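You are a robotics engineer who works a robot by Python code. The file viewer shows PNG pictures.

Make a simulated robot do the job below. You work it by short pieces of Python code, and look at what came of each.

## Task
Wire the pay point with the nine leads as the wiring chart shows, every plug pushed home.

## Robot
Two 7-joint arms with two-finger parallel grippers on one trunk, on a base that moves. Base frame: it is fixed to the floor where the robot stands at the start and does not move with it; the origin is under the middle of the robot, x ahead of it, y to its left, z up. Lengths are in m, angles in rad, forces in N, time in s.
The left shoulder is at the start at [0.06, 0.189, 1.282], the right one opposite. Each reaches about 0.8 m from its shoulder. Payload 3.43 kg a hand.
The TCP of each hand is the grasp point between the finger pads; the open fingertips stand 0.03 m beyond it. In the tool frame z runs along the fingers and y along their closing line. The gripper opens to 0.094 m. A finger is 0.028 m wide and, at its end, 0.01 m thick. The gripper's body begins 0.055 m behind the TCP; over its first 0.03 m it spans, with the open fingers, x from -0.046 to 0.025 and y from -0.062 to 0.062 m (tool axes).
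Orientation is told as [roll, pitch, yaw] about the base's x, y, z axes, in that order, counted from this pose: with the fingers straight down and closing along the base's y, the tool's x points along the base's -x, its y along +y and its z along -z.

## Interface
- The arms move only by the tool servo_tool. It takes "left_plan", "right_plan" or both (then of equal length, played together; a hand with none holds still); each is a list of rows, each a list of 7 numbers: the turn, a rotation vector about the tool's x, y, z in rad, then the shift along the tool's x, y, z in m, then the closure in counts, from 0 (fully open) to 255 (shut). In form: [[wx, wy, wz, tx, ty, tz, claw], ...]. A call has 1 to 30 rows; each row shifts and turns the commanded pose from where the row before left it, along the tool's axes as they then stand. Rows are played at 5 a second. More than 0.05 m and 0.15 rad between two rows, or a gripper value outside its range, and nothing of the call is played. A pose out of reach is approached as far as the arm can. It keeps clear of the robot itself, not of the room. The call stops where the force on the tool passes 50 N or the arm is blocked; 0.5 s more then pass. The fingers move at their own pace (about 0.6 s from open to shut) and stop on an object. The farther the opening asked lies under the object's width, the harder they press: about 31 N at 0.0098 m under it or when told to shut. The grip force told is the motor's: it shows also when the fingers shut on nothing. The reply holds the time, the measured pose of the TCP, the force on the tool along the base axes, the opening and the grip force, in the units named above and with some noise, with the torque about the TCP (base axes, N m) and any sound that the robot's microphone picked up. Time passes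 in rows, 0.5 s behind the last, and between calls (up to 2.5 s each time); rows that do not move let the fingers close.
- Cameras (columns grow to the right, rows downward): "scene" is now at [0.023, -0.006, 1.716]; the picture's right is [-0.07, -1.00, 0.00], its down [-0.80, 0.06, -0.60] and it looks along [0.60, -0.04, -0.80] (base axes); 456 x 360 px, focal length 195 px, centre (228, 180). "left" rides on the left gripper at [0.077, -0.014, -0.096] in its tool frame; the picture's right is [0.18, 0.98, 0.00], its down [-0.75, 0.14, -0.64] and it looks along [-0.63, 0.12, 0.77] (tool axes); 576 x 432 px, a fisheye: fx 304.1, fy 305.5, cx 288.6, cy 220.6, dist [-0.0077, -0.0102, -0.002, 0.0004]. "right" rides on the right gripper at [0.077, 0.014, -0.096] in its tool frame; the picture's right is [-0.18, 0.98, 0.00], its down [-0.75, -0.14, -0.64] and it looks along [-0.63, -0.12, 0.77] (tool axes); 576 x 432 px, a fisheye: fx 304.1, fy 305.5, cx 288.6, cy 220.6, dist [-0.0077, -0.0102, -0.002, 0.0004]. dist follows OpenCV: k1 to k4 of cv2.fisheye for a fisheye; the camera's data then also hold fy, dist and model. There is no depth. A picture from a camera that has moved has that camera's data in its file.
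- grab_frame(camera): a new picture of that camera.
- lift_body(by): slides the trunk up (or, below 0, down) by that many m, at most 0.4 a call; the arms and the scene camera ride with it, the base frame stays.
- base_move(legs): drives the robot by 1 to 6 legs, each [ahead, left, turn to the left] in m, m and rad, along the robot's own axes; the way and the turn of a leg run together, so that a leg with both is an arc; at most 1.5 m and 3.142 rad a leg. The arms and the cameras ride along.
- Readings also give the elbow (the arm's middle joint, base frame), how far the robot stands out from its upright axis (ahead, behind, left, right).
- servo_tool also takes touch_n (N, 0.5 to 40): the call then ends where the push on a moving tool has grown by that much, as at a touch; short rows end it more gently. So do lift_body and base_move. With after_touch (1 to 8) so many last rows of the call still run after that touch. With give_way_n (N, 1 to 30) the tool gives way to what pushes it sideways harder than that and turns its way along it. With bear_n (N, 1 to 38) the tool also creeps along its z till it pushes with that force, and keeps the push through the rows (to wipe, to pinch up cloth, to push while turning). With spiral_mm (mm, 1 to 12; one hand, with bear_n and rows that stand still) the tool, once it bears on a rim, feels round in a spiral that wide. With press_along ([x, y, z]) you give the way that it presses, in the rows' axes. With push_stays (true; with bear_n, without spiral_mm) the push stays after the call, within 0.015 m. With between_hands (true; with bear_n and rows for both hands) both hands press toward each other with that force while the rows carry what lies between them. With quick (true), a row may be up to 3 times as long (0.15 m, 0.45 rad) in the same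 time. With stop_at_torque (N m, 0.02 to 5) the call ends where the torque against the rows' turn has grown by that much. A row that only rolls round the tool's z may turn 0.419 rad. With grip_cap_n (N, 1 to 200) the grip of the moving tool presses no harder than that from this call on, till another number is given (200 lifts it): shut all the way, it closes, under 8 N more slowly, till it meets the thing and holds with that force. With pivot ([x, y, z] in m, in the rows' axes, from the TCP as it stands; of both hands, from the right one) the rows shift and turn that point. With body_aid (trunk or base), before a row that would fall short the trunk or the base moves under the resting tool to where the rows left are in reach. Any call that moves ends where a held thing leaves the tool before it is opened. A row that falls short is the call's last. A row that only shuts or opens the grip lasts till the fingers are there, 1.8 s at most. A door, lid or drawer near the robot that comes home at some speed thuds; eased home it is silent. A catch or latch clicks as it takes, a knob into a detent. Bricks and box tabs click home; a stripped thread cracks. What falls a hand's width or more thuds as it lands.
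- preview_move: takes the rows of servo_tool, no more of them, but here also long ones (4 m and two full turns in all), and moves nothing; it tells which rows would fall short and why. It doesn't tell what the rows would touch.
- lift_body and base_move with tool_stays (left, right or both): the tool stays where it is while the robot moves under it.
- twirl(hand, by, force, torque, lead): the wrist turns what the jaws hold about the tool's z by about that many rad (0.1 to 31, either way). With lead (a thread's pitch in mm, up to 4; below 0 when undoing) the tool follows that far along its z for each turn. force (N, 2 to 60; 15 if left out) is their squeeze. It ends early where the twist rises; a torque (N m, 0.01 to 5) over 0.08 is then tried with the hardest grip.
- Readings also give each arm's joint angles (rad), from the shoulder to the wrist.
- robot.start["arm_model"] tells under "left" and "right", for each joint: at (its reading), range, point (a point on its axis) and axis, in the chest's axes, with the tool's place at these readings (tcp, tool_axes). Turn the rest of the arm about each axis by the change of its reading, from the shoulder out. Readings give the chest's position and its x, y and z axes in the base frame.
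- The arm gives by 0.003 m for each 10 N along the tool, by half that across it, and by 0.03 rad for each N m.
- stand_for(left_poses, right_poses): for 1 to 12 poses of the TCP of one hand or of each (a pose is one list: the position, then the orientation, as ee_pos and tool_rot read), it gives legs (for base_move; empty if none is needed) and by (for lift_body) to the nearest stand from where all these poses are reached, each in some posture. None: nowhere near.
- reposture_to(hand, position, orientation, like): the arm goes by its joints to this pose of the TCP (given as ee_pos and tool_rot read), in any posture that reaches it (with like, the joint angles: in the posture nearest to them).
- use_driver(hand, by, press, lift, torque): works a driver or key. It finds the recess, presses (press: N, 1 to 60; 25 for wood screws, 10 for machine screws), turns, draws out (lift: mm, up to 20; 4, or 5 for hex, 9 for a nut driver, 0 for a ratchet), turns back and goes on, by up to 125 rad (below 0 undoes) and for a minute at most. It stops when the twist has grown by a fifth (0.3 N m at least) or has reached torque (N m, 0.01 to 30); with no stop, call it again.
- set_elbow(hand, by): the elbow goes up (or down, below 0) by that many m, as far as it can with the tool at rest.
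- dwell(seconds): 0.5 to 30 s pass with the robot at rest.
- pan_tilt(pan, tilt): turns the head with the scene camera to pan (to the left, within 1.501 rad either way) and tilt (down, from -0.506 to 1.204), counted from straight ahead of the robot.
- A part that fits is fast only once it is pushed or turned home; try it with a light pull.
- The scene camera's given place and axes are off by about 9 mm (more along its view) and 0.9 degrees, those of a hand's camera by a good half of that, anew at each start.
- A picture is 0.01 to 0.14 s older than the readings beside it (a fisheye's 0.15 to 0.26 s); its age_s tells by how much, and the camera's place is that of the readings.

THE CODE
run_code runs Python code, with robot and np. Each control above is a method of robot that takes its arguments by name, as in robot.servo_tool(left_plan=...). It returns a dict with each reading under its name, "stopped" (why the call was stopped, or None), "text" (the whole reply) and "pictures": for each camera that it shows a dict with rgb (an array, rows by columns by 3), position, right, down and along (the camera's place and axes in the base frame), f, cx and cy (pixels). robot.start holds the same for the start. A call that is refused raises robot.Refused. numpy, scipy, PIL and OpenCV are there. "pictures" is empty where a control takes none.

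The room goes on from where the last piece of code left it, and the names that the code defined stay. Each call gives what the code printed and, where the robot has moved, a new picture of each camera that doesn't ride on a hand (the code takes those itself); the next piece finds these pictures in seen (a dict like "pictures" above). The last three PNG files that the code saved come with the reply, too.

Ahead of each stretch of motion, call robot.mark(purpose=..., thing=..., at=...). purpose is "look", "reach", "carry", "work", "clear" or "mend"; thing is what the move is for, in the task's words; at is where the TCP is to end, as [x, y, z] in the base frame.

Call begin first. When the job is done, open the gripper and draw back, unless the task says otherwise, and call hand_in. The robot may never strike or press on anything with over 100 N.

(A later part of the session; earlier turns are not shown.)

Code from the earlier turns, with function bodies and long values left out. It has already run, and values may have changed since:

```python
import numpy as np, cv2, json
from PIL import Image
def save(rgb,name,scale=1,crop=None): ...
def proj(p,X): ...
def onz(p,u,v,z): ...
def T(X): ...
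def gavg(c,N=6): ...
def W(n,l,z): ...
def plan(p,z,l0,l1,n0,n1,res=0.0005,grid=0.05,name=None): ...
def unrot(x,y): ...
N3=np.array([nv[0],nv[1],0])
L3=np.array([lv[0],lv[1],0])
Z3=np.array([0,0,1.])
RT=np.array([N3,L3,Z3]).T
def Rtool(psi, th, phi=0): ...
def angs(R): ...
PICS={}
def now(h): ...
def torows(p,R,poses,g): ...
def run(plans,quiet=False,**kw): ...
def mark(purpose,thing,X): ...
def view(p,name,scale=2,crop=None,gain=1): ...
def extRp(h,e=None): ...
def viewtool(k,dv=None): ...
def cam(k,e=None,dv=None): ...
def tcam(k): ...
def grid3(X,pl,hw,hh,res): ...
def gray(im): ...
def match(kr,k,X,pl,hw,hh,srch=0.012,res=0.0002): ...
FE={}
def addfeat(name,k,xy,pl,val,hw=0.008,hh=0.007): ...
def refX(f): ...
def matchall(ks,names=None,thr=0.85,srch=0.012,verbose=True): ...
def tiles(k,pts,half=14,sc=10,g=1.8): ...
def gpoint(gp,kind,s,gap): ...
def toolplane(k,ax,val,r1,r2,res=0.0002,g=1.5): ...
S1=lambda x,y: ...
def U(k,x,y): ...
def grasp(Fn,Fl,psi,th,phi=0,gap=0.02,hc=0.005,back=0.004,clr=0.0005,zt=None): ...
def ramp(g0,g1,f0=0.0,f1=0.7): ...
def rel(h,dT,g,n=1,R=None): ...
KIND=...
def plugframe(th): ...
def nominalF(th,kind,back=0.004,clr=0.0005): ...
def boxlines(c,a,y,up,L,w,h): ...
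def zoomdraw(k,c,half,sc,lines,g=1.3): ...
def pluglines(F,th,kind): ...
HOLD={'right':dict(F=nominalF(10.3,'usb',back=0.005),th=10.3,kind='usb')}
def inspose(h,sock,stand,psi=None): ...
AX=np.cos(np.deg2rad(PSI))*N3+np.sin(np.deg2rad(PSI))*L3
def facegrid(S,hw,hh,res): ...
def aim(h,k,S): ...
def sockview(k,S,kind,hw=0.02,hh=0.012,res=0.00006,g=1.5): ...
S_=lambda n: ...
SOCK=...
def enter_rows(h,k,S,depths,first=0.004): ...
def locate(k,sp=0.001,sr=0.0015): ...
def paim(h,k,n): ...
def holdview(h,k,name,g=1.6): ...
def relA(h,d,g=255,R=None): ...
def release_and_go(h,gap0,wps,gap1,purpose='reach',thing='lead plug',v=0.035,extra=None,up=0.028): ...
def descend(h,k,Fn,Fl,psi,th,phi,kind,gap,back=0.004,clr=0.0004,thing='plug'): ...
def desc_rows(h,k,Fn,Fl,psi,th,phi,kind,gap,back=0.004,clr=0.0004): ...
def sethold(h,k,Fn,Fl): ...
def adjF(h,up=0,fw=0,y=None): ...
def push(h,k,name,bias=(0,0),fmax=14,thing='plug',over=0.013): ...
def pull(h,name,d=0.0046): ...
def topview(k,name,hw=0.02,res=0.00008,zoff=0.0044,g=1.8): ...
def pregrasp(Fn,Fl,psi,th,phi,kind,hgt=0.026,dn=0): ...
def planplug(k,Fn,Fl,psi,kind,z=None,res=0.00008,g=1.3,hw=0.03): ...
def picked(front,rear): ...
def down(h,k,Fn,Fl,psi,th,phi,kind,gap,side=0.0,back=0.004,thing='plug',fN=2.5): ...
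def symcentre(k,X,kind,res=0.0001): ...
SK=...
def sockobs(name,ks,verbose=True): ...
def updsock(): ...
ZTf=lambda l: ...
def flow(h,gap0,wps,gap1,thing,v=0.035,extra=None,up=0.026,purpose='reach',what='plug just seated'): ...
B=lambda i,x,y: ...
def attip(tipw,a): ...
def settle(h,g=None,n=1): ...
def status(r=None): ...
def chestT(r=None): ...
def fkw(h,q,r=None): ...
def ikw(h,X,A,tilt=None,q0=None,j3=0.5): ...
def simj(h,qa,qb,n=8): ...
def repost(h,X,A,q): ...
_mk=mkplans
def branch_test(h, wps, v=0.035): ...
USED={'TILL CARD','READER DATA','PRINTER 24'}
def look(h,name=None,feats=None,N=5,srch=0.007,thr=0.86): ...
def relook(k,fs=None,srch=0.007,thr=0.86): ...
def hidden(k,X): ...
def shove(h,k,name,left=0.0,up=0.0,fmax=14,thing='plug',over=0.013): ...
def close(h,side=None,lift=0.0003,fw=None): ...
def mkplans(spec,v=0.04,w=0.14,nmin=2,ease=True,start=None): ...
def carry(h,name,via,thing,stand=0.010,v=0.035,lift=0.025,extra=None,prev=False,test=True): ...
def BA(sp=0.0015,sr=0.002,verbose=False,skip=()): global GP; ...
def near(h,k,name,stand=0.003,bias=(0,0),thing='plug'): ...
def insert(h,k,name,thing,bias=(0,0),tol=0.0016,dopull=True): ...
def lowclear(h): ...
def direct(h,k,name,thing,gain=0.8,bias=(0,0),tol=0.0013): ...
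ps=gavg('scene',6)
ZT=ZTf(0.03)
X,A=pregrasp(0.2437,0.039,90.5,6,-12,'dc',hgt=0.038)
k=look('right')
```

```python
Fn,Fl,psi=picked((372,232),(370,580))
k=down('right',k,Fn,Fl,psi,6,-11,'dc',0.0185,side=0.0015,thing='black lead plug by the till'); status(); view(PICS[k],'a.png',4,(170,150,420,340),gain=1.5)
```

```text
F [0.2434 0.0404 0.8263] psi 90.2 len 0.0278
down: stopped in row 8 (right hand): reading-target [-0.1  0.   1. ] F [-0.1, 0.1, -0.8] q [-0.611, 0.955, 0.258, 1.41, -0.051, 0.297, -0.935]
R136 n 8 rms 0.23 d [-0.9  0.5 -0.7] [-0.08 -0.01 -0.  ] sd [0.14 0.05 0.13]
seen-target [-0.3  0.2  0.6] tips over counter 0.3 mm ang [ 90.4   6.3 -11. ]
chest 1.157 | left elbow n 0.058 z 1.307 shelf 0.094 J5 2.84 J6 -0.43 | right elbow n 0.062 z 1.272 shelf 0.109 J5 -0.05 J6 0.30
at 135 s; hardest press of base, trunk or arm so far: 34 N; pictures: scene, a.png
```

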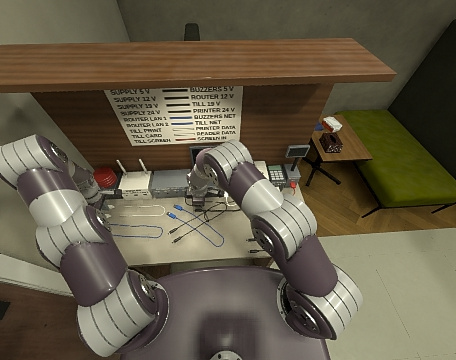

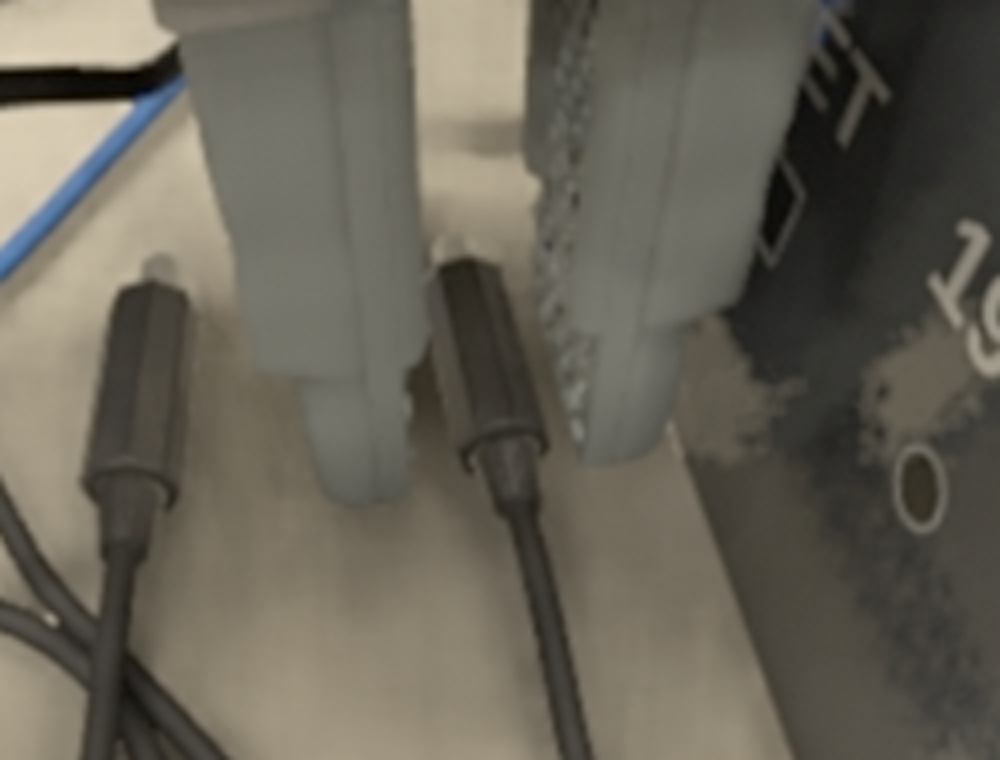

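```python
k=close('right',side=0.0,lift=-0.0003,fw=0.0); adjF('right',up=0.0009); holdview('right',k,'b.png',g=1.7); print(HOLD['right'])
```

```text
fw 0.0 side 0.0 gap 0.0107 grip 30.5 F [-0.1, 1.0, -0.7] None
R137 n 9 rms 0.21 d [-0.9  0.4 -0.8] [-0.11 -0.    0.02] sd [0.13 0.04 0.11]
vision-nominal: fw -0.3 up -4.1 side -2.0
{'F': array([-0.0176,  0.    ,  0.0311]), 'th': 6.262915978990511, 'kind': 'dc', 'Fnom': array([-0.0182,  0.    ,  0.028 ])}
at 136 s; hardest press of base, trunk or arm so far: 34 N; pictures: scene, b.png
```

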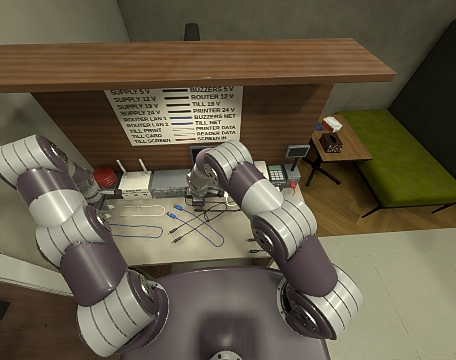

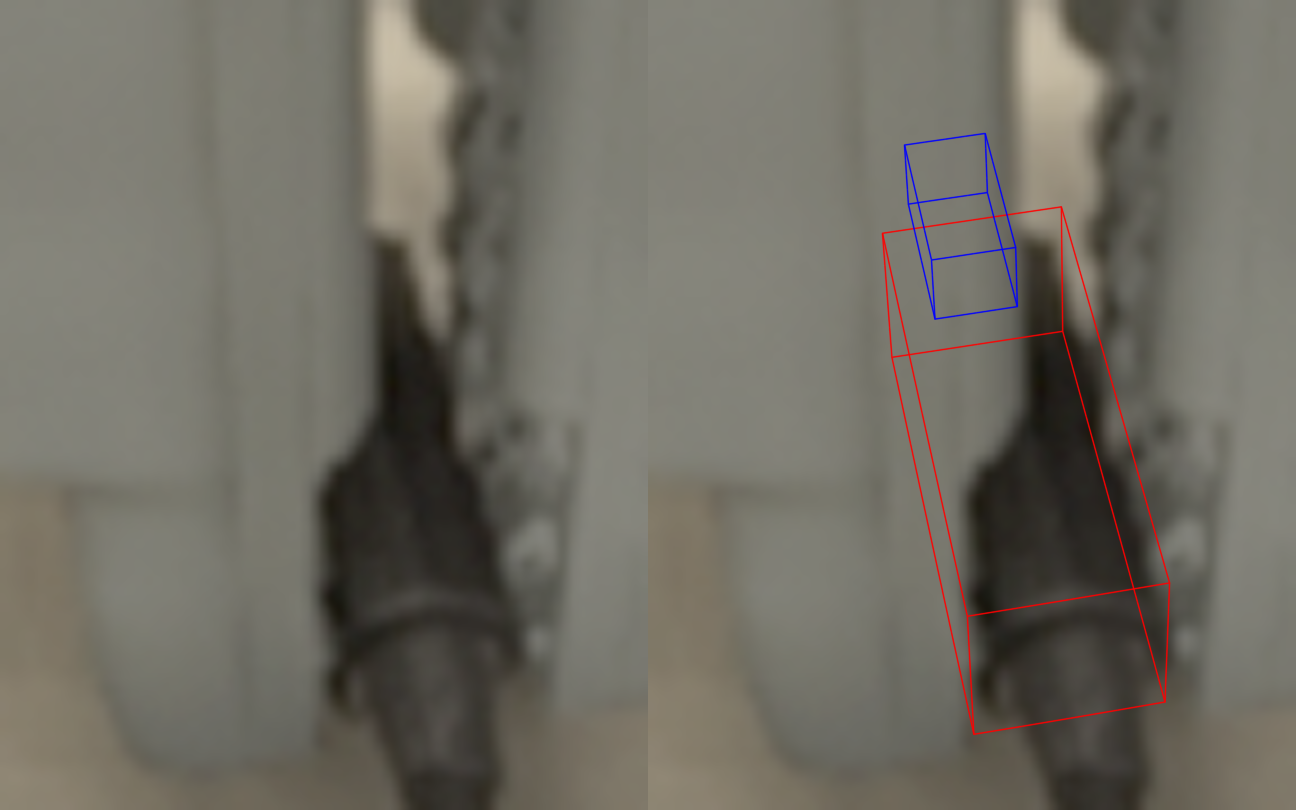

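```python
adjF('right',up=0.0003,fw=-0.0014)
def carry(h,name,via,thing,stand=0.010,v=0.035,lift=0.025,prev=False,test=True,run_in=0.018):
    X,A=inspose(h,SOCK[name],stand); p,R=now(h); a=angs(R)
    wps=[(p-R[:,2]*lift+(via[0][0]-p)*np.array([.12,.12,0]),(a[0]+0.06*(via[0][1][0]-a[0]),a[1],a[2]))]+via+[(X-AX*run_in,A)]
    pl=_mk({h:(wps+[(X-AX*0.009,A)],255)},v); rows=pl[h+'_plan']; R=Rtool(*A)
    rows=rows+[relA(h,(0.005,0,0),R=R),relA(h,(0.003,0,0),R=R),relA(h,(0.001,0,0),R=R)]
    ex=[relA(h,(0.03,0,0),R=R)]
    if test:
        Xe=X+AX*0.03; ex+=torows(Xe,R,[(Xe,Rtool(A[0],A[1],7)),(Xe,Rtool(A[0],A[1],-7))],[255]*2)
    if len(rows)+len(ex)>30: ex=ex[:30-len(rows)]
    pv=robot.preview_move(**{h+'_plan':rows+ex})['text']
    if 'every row is in reach' not in pv: print('PREVIEW',len(rows),pv); return None
    if prev: print('ok',len(rows)); return None
    rows=(rows+settle(h,255,2))[:30]
    mark('carry',thing+' to '+name,X)
    r=run({h+'_plan':rows}); status()
    k=look(h,name); view(PICS[k],'a.png',2,gain=1.3); holdview(h,k,'b.png',g=1.5)
    Image.fromarray(sockview(k,S_(name),SK[name])).save('c.png')
    return k
k=carry('right','TILL 19',[(W(0.218,0.0,0.905),(50,6,-5)),(W(0.214,-0.021,0.90),(8,6,0))],'black lead plug',lift=0.035,run_in=0.014)
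```

```text
right pos [ 0.2262 -0.0229  0.8894] ang [ 1.2  6.2 -0.3] F [-0.4  0.   0.7] gap 0.0107 grip 30.9 q [-0.569, 0.822, 0.302, 1.452, -0.133, 0.476, 0.661]
t 139.6 stopped None ["right joints allow a turn about the tool's z of: [2.269, -3.665]", 'hardest press of base, trunk or arm so far: 34 N', 'stops so far: 1']
chest 1.157 | left elbow n 0.058 z 1.307 shelf 0.094 J5 2.84 J6 -0.43 | right elbow n 0.057 z 1.303 shelf 0.096 J5 -0.13 J6 0.48
R138 n 16 rms 0.11 d [ 0.4  0.6 -0.4] [-0.1   0.03  0.  ] sd [0.08 0.08 0.09]
standoff 10.8 left -0.34 up -1.78 mm; yaw 0.18 pitch 0.01 roll -0.26
at 140 s; hardest press of base, trunk or arm so far: 34 N; pictures: scene, a.png, b.png, c.png
```

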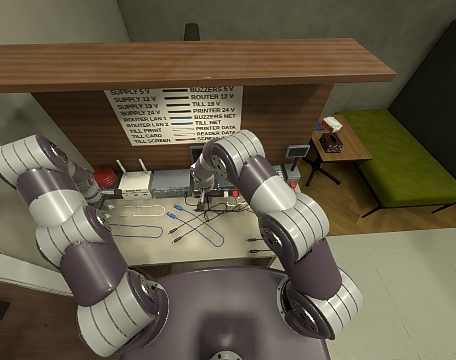

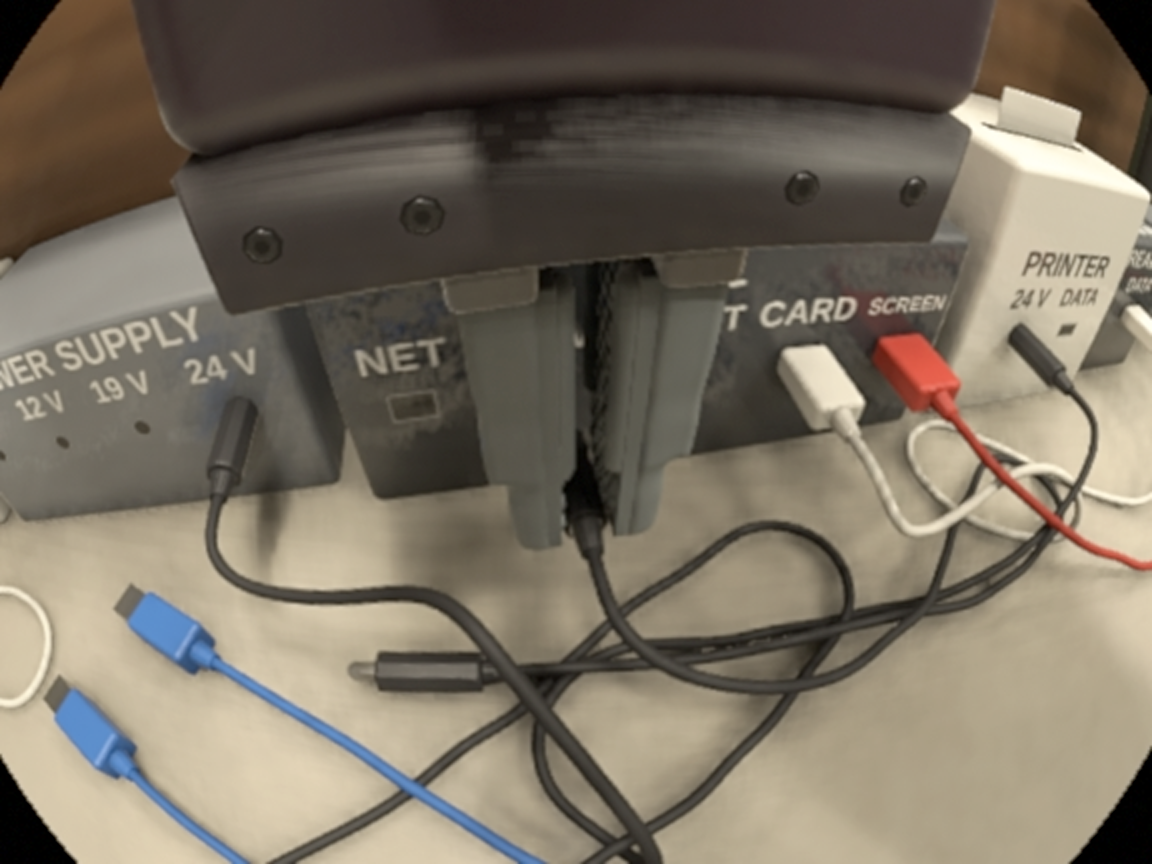

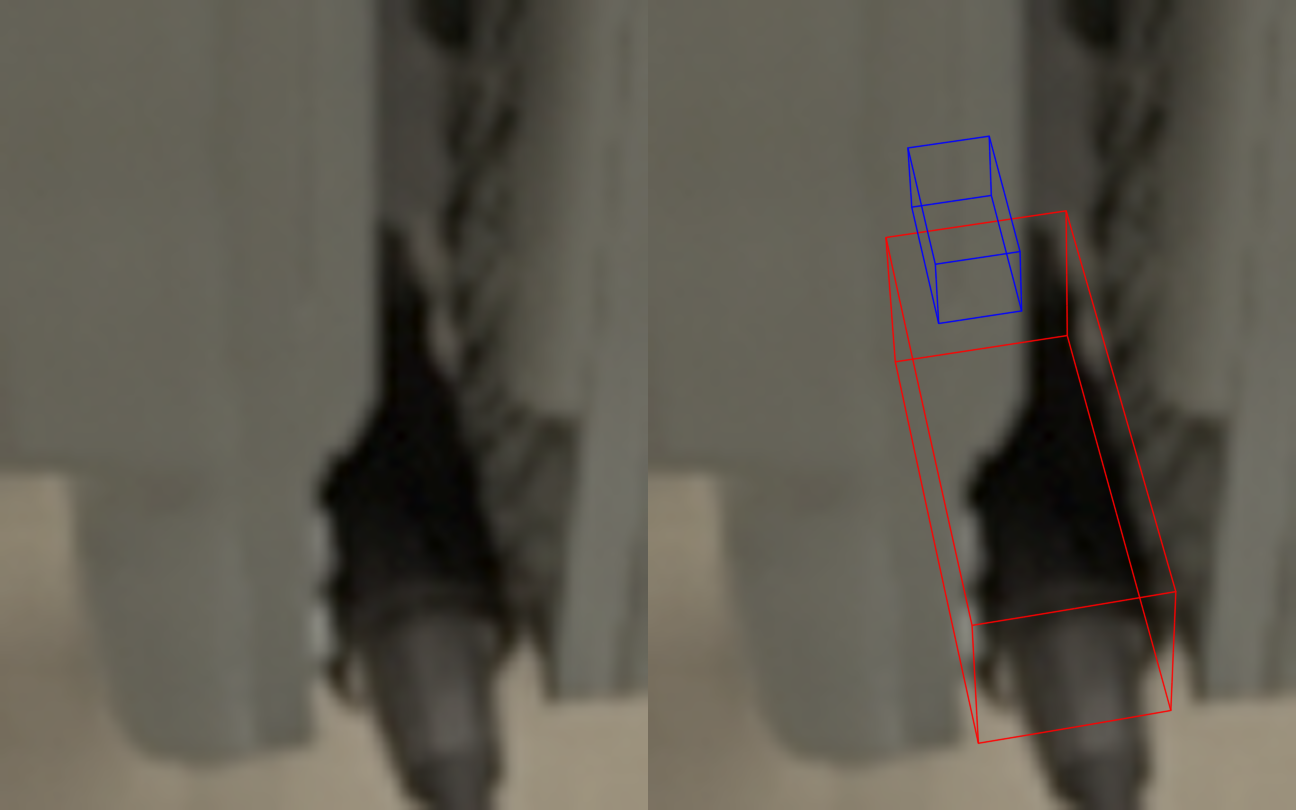

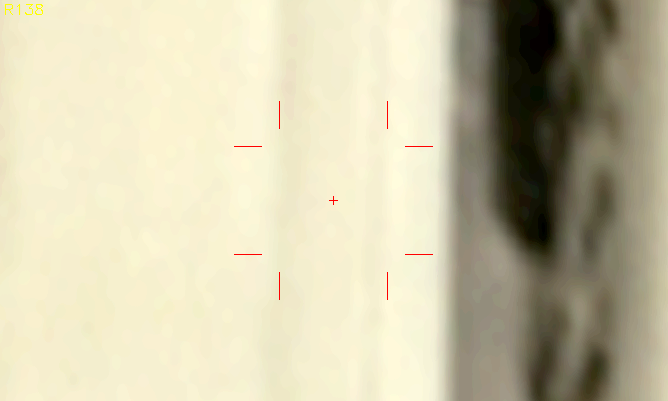

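```python
k,ok=direct('right',k,'TILL 19','black lead plug'); view(PICS[k],'a.png',2,gain=1.3)
```

```text
near: F [0.2 0.3 0.1] None
R139 n 15 rms 0.09 d [0.4 0.2 0.1] [ 0.02 -0.02 -0.05] sd [0.09 0.08 0.09]
standoff 2.9 left 0.88 up -0.95 mm; yaw -0.31 pitch 0.07 roll 0.15
push: stopped in row 12 (r ['heard: snap'] F [-2.6  1.2 -0.4]
chest 1.158 | left elbow n 0.060 z 1.304 shelf 0.093 J5 2.84 J6 -0.43 | right elbow n 0.065 z 1.297 shelf 0.092 J5 -0.09 J6 0.55
R140 n 13 rms 0.11 d [-0.1 -0.3 -0.6] [-0.07  0.02 -0.  ] sd [0.08 0.09 0.08]
standoff -10.1 left -0.05 up -0.07 mm; yaw -0.02 pitch -0.78 roll 0.11
pull: F [ 4.3  0.2 -3.4] gap 0.0107 None []
R141 n 13 rms 0.12 d [ 0.2 -0.2  0.5] [-0.05  0.01 -0.06] sd [0.08 0.09 0.08]
standoff -10.1 left -0.06 up 0.04 mm; yaw 0.01 pitch 0.30 roll 0.01
at 145 s; hardest press of base, trunk or arm so far: 34 N; pictures: scene, b.png, a.png
```

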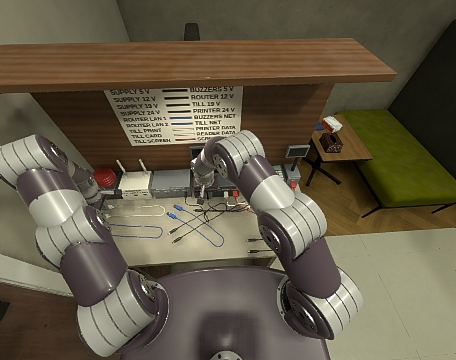

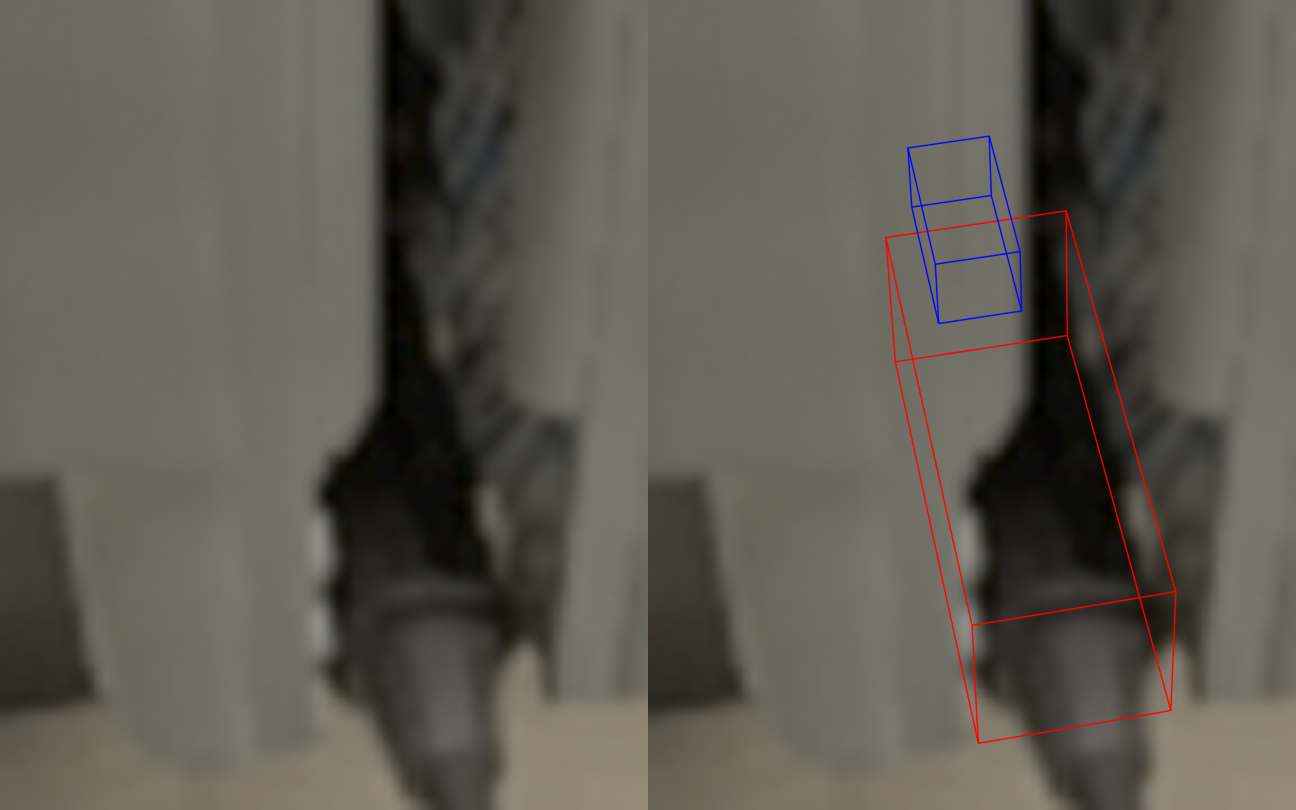

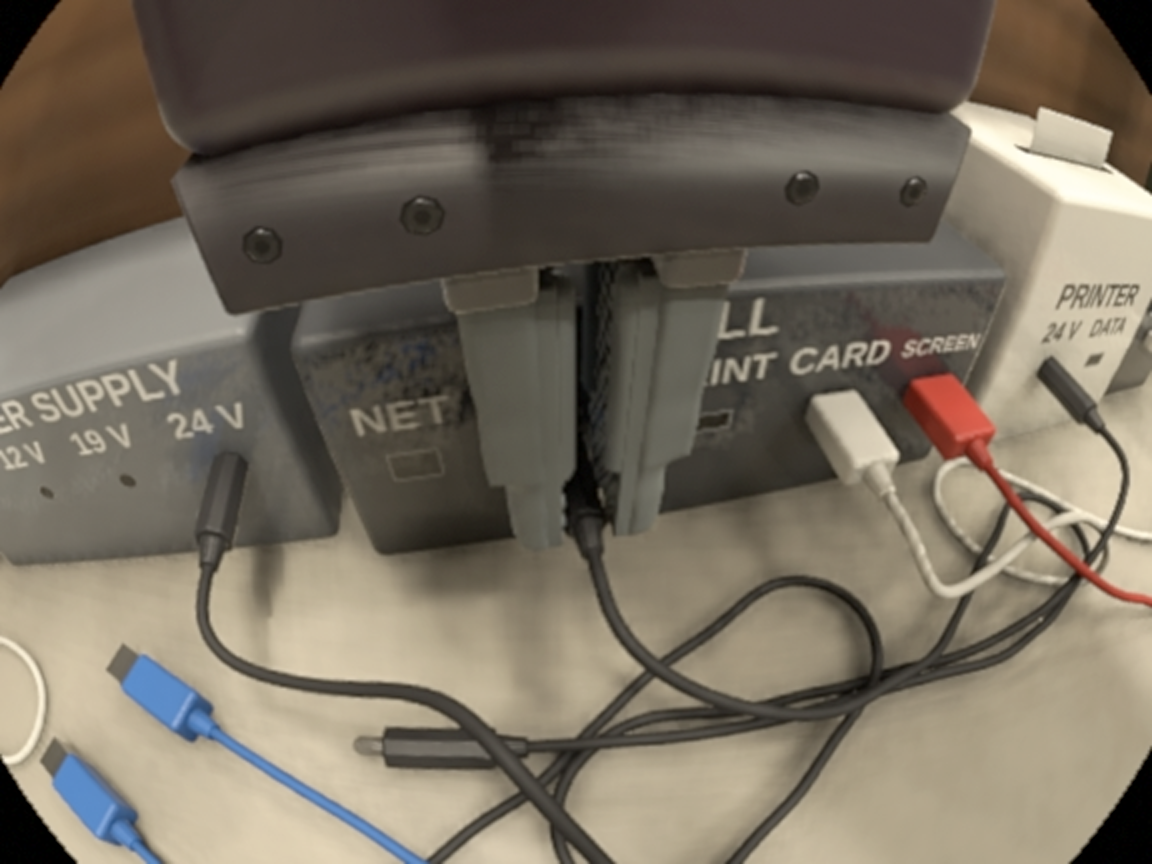

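```python
def curve3(k1,c1,k2,c2,zs=np.arange(0.82,0.875,0.0005)):
    c2=np.array(c2,float); d=np.vstack([np.linspace(c2[i],c2[i+1],30) for i in range(len(c2)-1)]); uv2=np.array([unrot(x/2,y/2) for x,y in d])
    for xy in c1:
        X=np.array([onz(*U(k1,*xy),z) for z in zs]); uv=proj(cam(k2),X)
        e=np.linalg.norm(uv[:,None]-uv2[None],axis=2).min(1); i=e.argmin(); print(xy,T(X[i]).round(4),round(e[i],1))
c141=[(205,620),(240,662),(320,686),(400,691),(450,710),(500,755),(550,810),(605,862)]
curve3('R141',c141,'R138',[(212,545),(235,580),(300,595),(400,594),(450,607),(500,660),(560,735),(620,805),(655,855)])
curve3('R141',c141[3:],'R135',[(455,452),(420,468),(380,482),(330,515),(280,565),(235,615),(207,660),(210,685),(240,695)])
plan(cam('R141'),0.8263,0.10,-0.06,0.16,0.26,res=0.00015,grid=0.01,name='a.png');
```

```text
(205, 620) [0.2269 0.0744 0.859 ] 0.1
(240, 662) [0.2155 0.063  0.858 ] 0.2
(320, 686) [0.205  0.0382 0.8665] 0.8
(400, 691) [0.201  0.02   0.8705] 0.3
(450, 710) [0.1945 0.0099 0.875 ] 1.0
(500, 755) [0.185  0.0021 0.875 ] 1.6
(550, 810) [ 0.1741 -0.0047  0.875 ] 0.9
(605, 862) [ 0.1644 -0.0122  0.8635] 0.2
(400, 691) [0.1993 0.019  0.8745] 0.2
(450, 710) [0.1945 0.0099 0.875 ] 8.7
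(500, 755) [0.185  0.0021 0.875 ] 13.1
(550, 810) [ 0.1741 -0.0047  0.875 ] 7.1
(605, 862) [ 0.1637 -0.0118  0.8735] 0.2
at 145 s; hardest press of base, trunk or arm so far: 34 N; pictures: a.png
```

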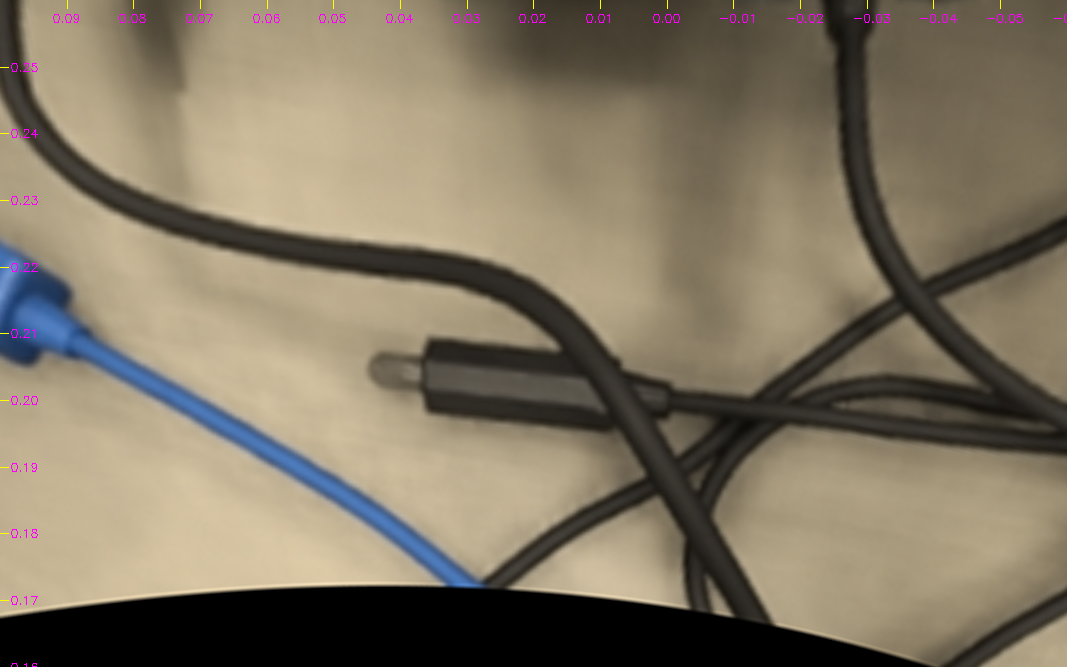

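```python
ZT=ZTf(0.02)
X,A=pregrasp(0.2038,0.036,84.5,8,0,'dc',hgt=0.017); print(T(X))
flow('right',0.0195,[(W(0.205,0.015,0.932),(45,7,0)),(W(0.172,0.046,0.918),(82,8,0)),(W(0.173,0.044,0.875),(84.5,8,0)),(X,A)],0.0195,'black lead, second plug',what='black lead plug',v=0.028); status()
k=look('right'); view(PICS[k],'a.png',2,gain=1.3)
Image.fromarray(planplug(k,0.2038,0.036,84.5,'dc',z=ZT+0.0055)).save('b.png')
```

```text
[0.2015 0.0117 0.8698]
opened: gap 0.0196 F [-0.1, 0.2, -0.8] None
right pos [0.1991 0.0123 0.8707] ang [84.1  8.1  0.2] F [-0.4  0.1  0. ] gap 0.0196 grip 0.1 q [-0.586, 0.838, 0.361, 1.405, 0.255, 0.459, -1.11]
t 149.6 stopped None ["right joints allow a turn about the tool's z of: [4.014, -1.92]", 'hardest press of base, trunk or arm so far: 34 N', 'stops so far: 1']
chest z 1.1579
chest 1.158 | left elbow n 0.058 z 1.304 shelf 0.095 J5 2.84 J6 -0.43 | right elbow n 0.054 z 1.288 shelf 0.106 J5 0.26 J6 0.46
R142 n 10 rms 0.08 d [ 0.  -0.3 -0.1] [ 0.01 -0.01  0.01] sd [0.14 0.07 0.14]
at 150 s; hardest press of base, trunk or arm so far: 34 N; pictures: scene, a.png, b.png
```

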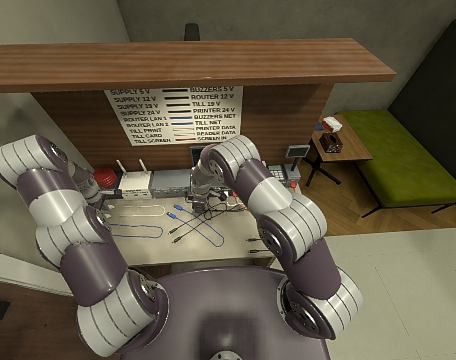

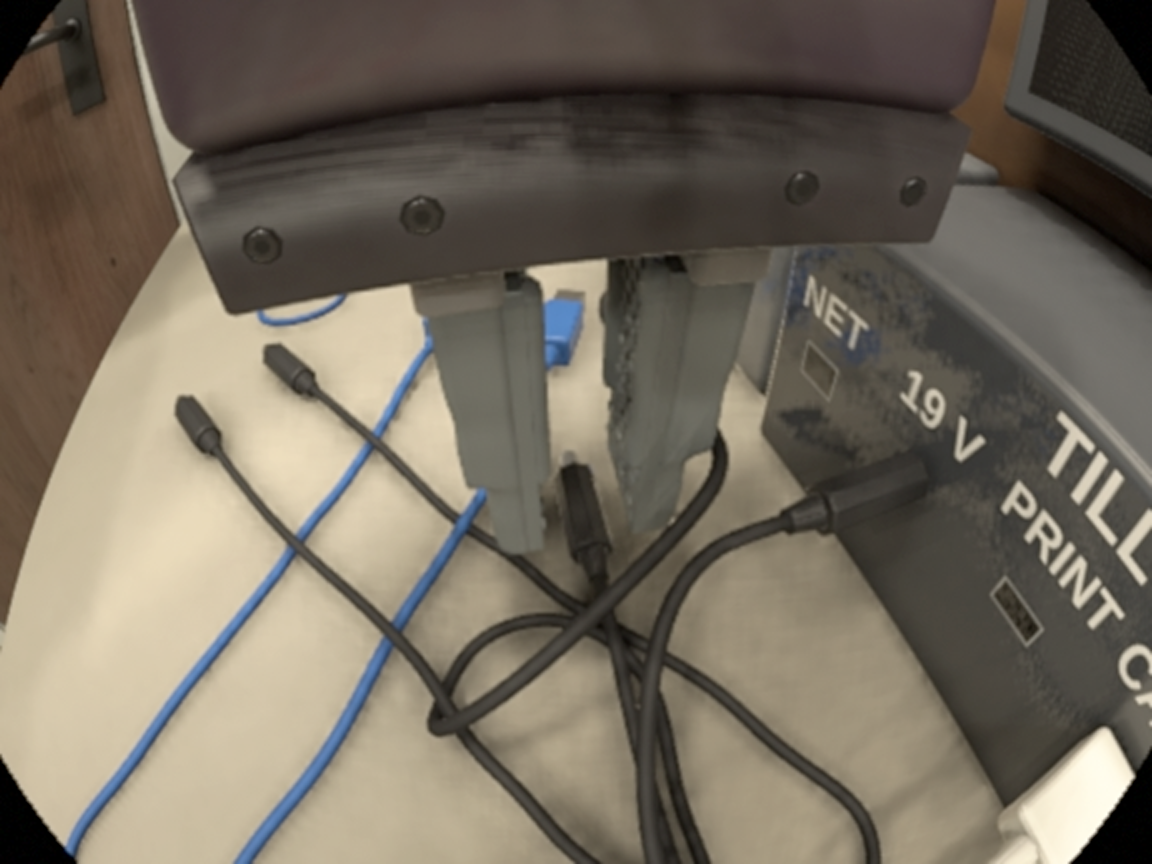

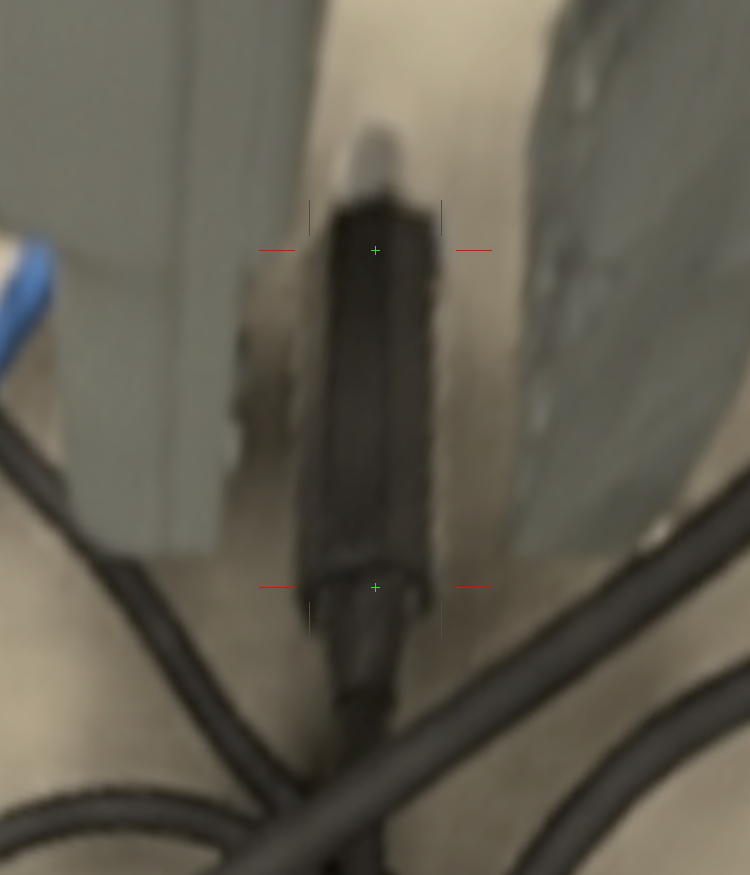

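```python
Fn,Fl,psi=picked((370,245),(364,595))
k=down('right',k,Fn,Fl,psi,8,0,'dc',0.0195,side=-0.002,back=0.0035,thing='black lead, second plug'); status(); view(PICS[k],'a.png',4,(170,150,420,340),gain=1.5)
if lowclear('right')<0.0035: k=close('right'); adjF('right',up=0.0012); holdview('right',k,'b.png',g=1.7)
```

```text
F [0.2034 0.0364 0.8263] psi 83.5 len 0.028
down: stopped in row 5 (right hand): reading-target [-0.4 -0.   2.2] F [0.2, 1.6, 1.3] q [-0.592, 0.887, 0.361, 1.368, 0.246, 0.44, -1.093]
R143 n 4 rms 0.04 d [-0.4  0.4  0.3] [-0. -0. -0.] sd [0.27 0.09 0.2 ]
seen-target [-0.6  0.2  3.3] tips over counter 3.2 mm ang [83.6  7.9 -0.3]
chest 1.158 | left elbow n 0.058 z 1.304 shelf 0.095 J5 2.84 J6 -0.43 | right elbow n 0.061 z 1.275 shelf 0.108 J5 0.25 J6 0.44
fw 0.0 side 0.0 gap 0.0106 grip 30.7 F [-0.1, 0.4, 0.4] None
R144 n 4 rms 0.05 d [-0.5  0.3  0.4] [-0.01 -0.    0.  ] sd [0.27 0.09 0.2 ]
vision-nominal: fw 0.1 up -3.2 side 1.1
at 152 s; hardest press of base, trunk or arm so far: 34 N; pictures: scene, a.png, b.png
```

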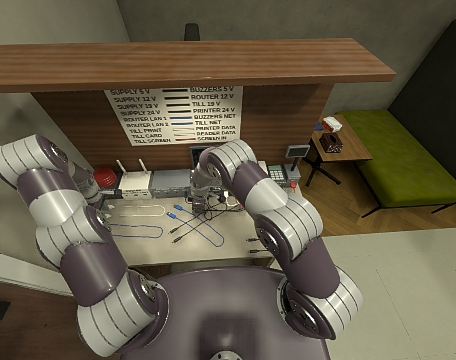

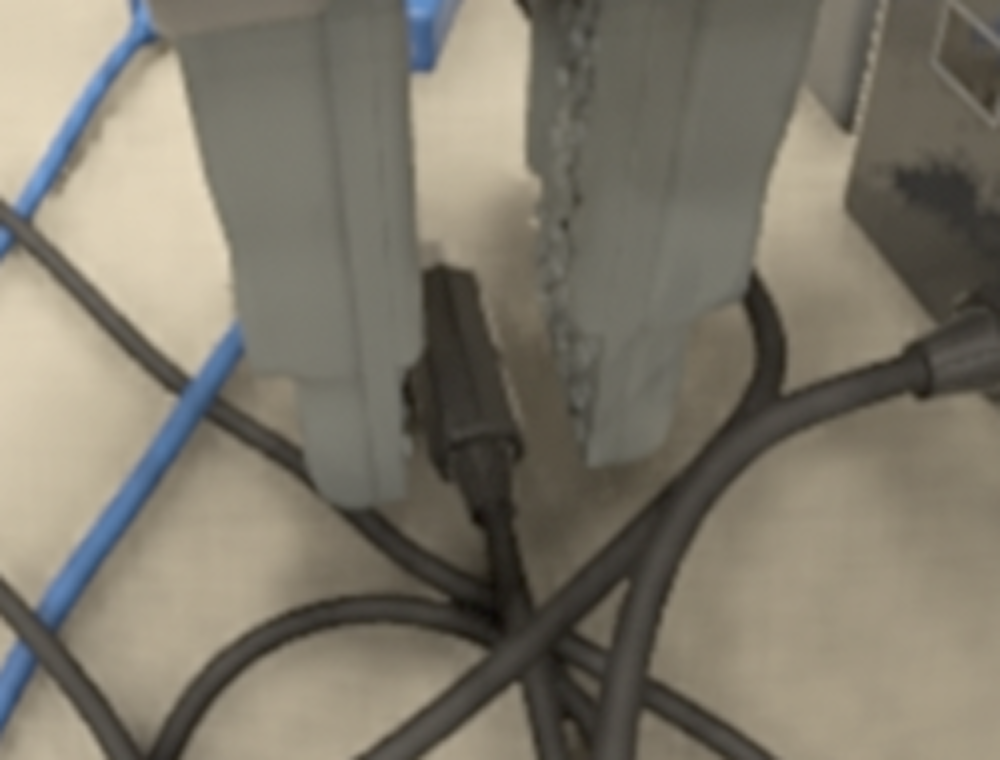

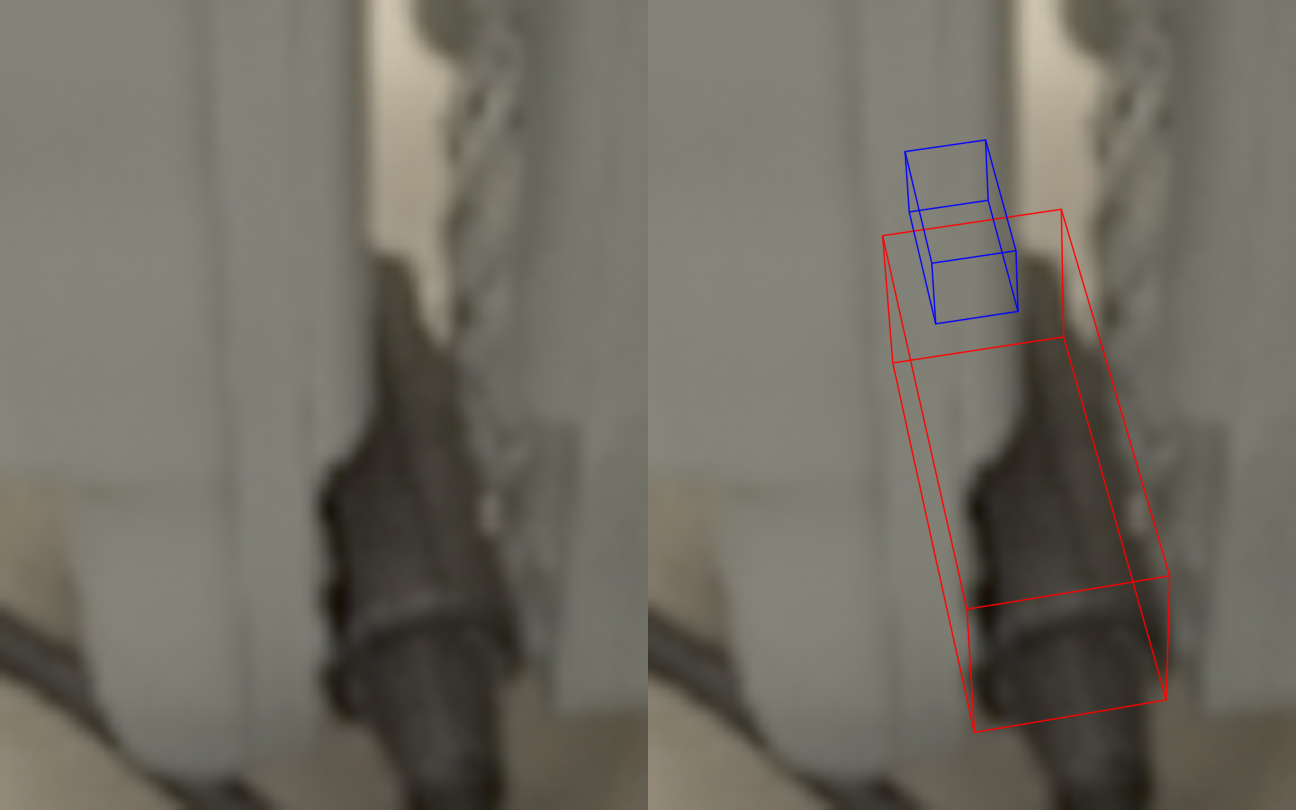

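```python
def dcover(k,X,psi,zc):
    a=np.cos(np.deg2rad(psi))*N3+np.sin(np.deg2rad(psi))*L3; y=np.cross(Z3,a); ls=[]
    for s in (0,-0.028):
        P=[W(X[0],X[1],zc)+a*s+0.0061*(np.cos(t)*y+np.sin(t)*Z3) for t in np.arange(7)*np.pi/3]; ls+=[(P[i],P[i+1]) for i in range(6)]
    uv=proj(cam(k),W(X[0],X[1],zc)); return zoomdraw(k,(575.5-uv[0],431.5-uv[1]+14),(24,40),9,[(cam(k),ls,(255,0,0))],g=1.8)[1]
Image.fromarray(np.hstack([dcover(kk,(Fn,Fl),psi,ZT+0.0053) for kk in ('R142','R143','R144')])).save('a.png')
for kk in ('R142','R143','R144'): print(T(viewtool(kk)[0]),[n for n,f in FE.items() if kk in f['obs']])
```

```text
[0.1988 0.0119 0.8713] ['tnet', 'tprint', 't19', 'tnet2', 't19b', 'tprs', 'TILL PRINT', 'lPRINT', 'lNET', 'l19']
[0.2024 0.015  0.8557] ['t19', 't19b', 'TILL PRINT', 'l19']
[0.202  0.0149 0.8559] ['t19', 't19b', 'TILL PRINT', 'l19']
at 152 s; hardest press of base, trunk or arm so far: 34 N; pictures: a.png
```

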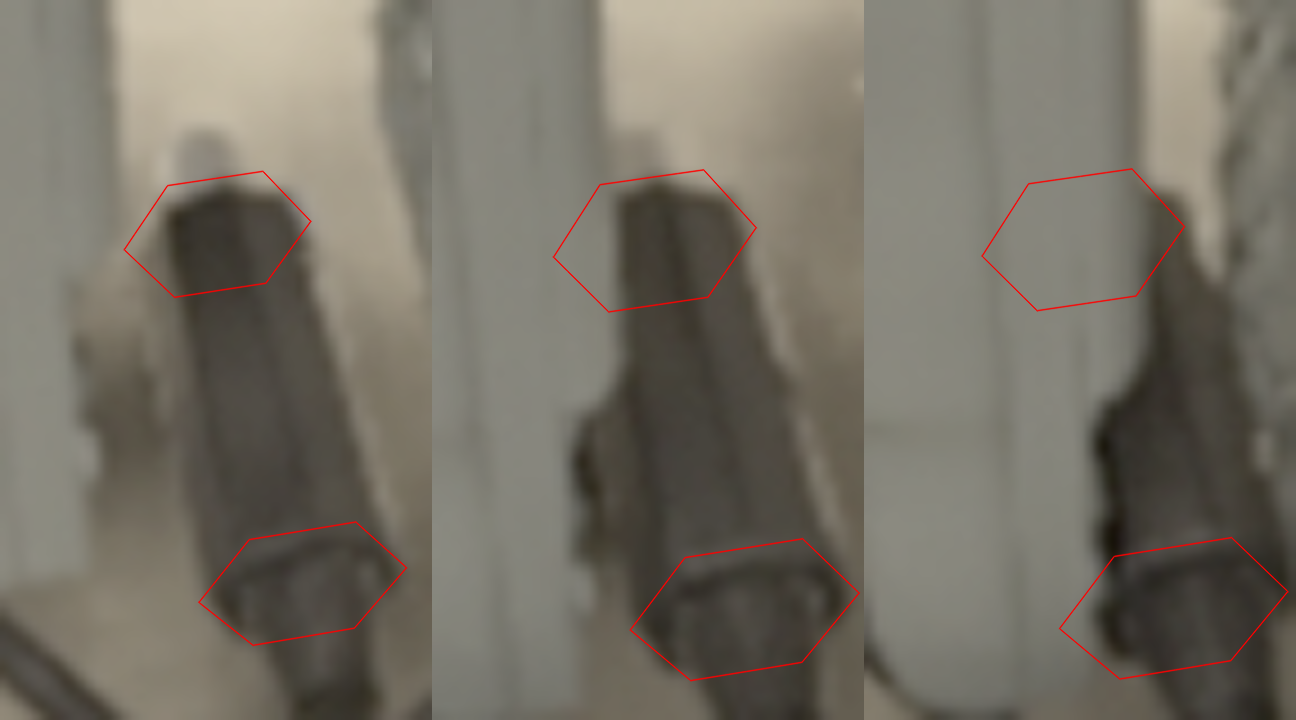

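```python
adjF('right',up=-0.0009,fw=-0.0014)
k=carry('right','SUPPLY 19',[(W(0.183,0.06,0.888),(55,8,0)),(W(0.192,0.106,0.895),(10,8,0))],'black lead, second plug',lift=0.016)
```

```text
PREVIEW 16 right hand would fall short: row 19 (row 19: joint 6 at its end (1 is at the shoulder); short by 0.002 m and 0.07 rad; no clear posture reaches the last pose from here; it does with the base 0.1 m ahead and 0.0 to the left; it does with the tool turned by [0.244, -0.087, 0.035] rad about the base axes; with body_aid the robot looks for a place from which the rows are in reach)
at 152 s; hardest press of base, trunk or arm so far: 34 N; pictures: scene
```

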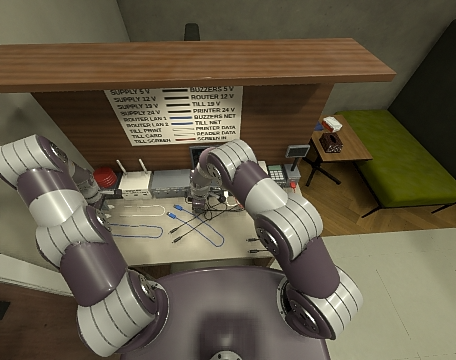

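```python
k=carry('right','SUPPLY 19',[(W(0.183,0.06,0.888),(55,8,0)),(W(0.192,0.106,0.895),(10,8,0))],'black lead, second plug',lift=0.016,test=False)
```

```text
right pos [0.2349 0.1142 0.8922] ang [1.2 7.7 0.2] F [-0.2  0.7  0.5] gap 0.0106 grip 31.5 q [-0.777, 1.127, 0.133, 0.993, -0.126, 0.791, 0.838]
t 155.7 stopped None ["right joints allow a turn about the tool's z of: [2.094, -3.84]", 'hardest press of base, trunk or arm so far: 34 N', 'stops so far: 1']
chest 1.158 | left elbow n 0.058 z 1.304 shelf 0.095 J5 2.84 J6 -0.43 | right elbow n 0.042 z 1.242 shelf 0.144 J5 -0.13 J6 0.79
R145 n 23 rms 0.3 d [ 0.6 -0.7  0.6] [0.03 0.04 0.1 ] sd [0.08 0.09 0.07]
standoff 9.2 left -0.68 up 1.54 mm; yaw 0.33 pitch -0.33 roll 0.12
at 156 s; hardest press of base, trunk or arm so far: 34 N; pictures: scene, a.png, b.png, c.png
```

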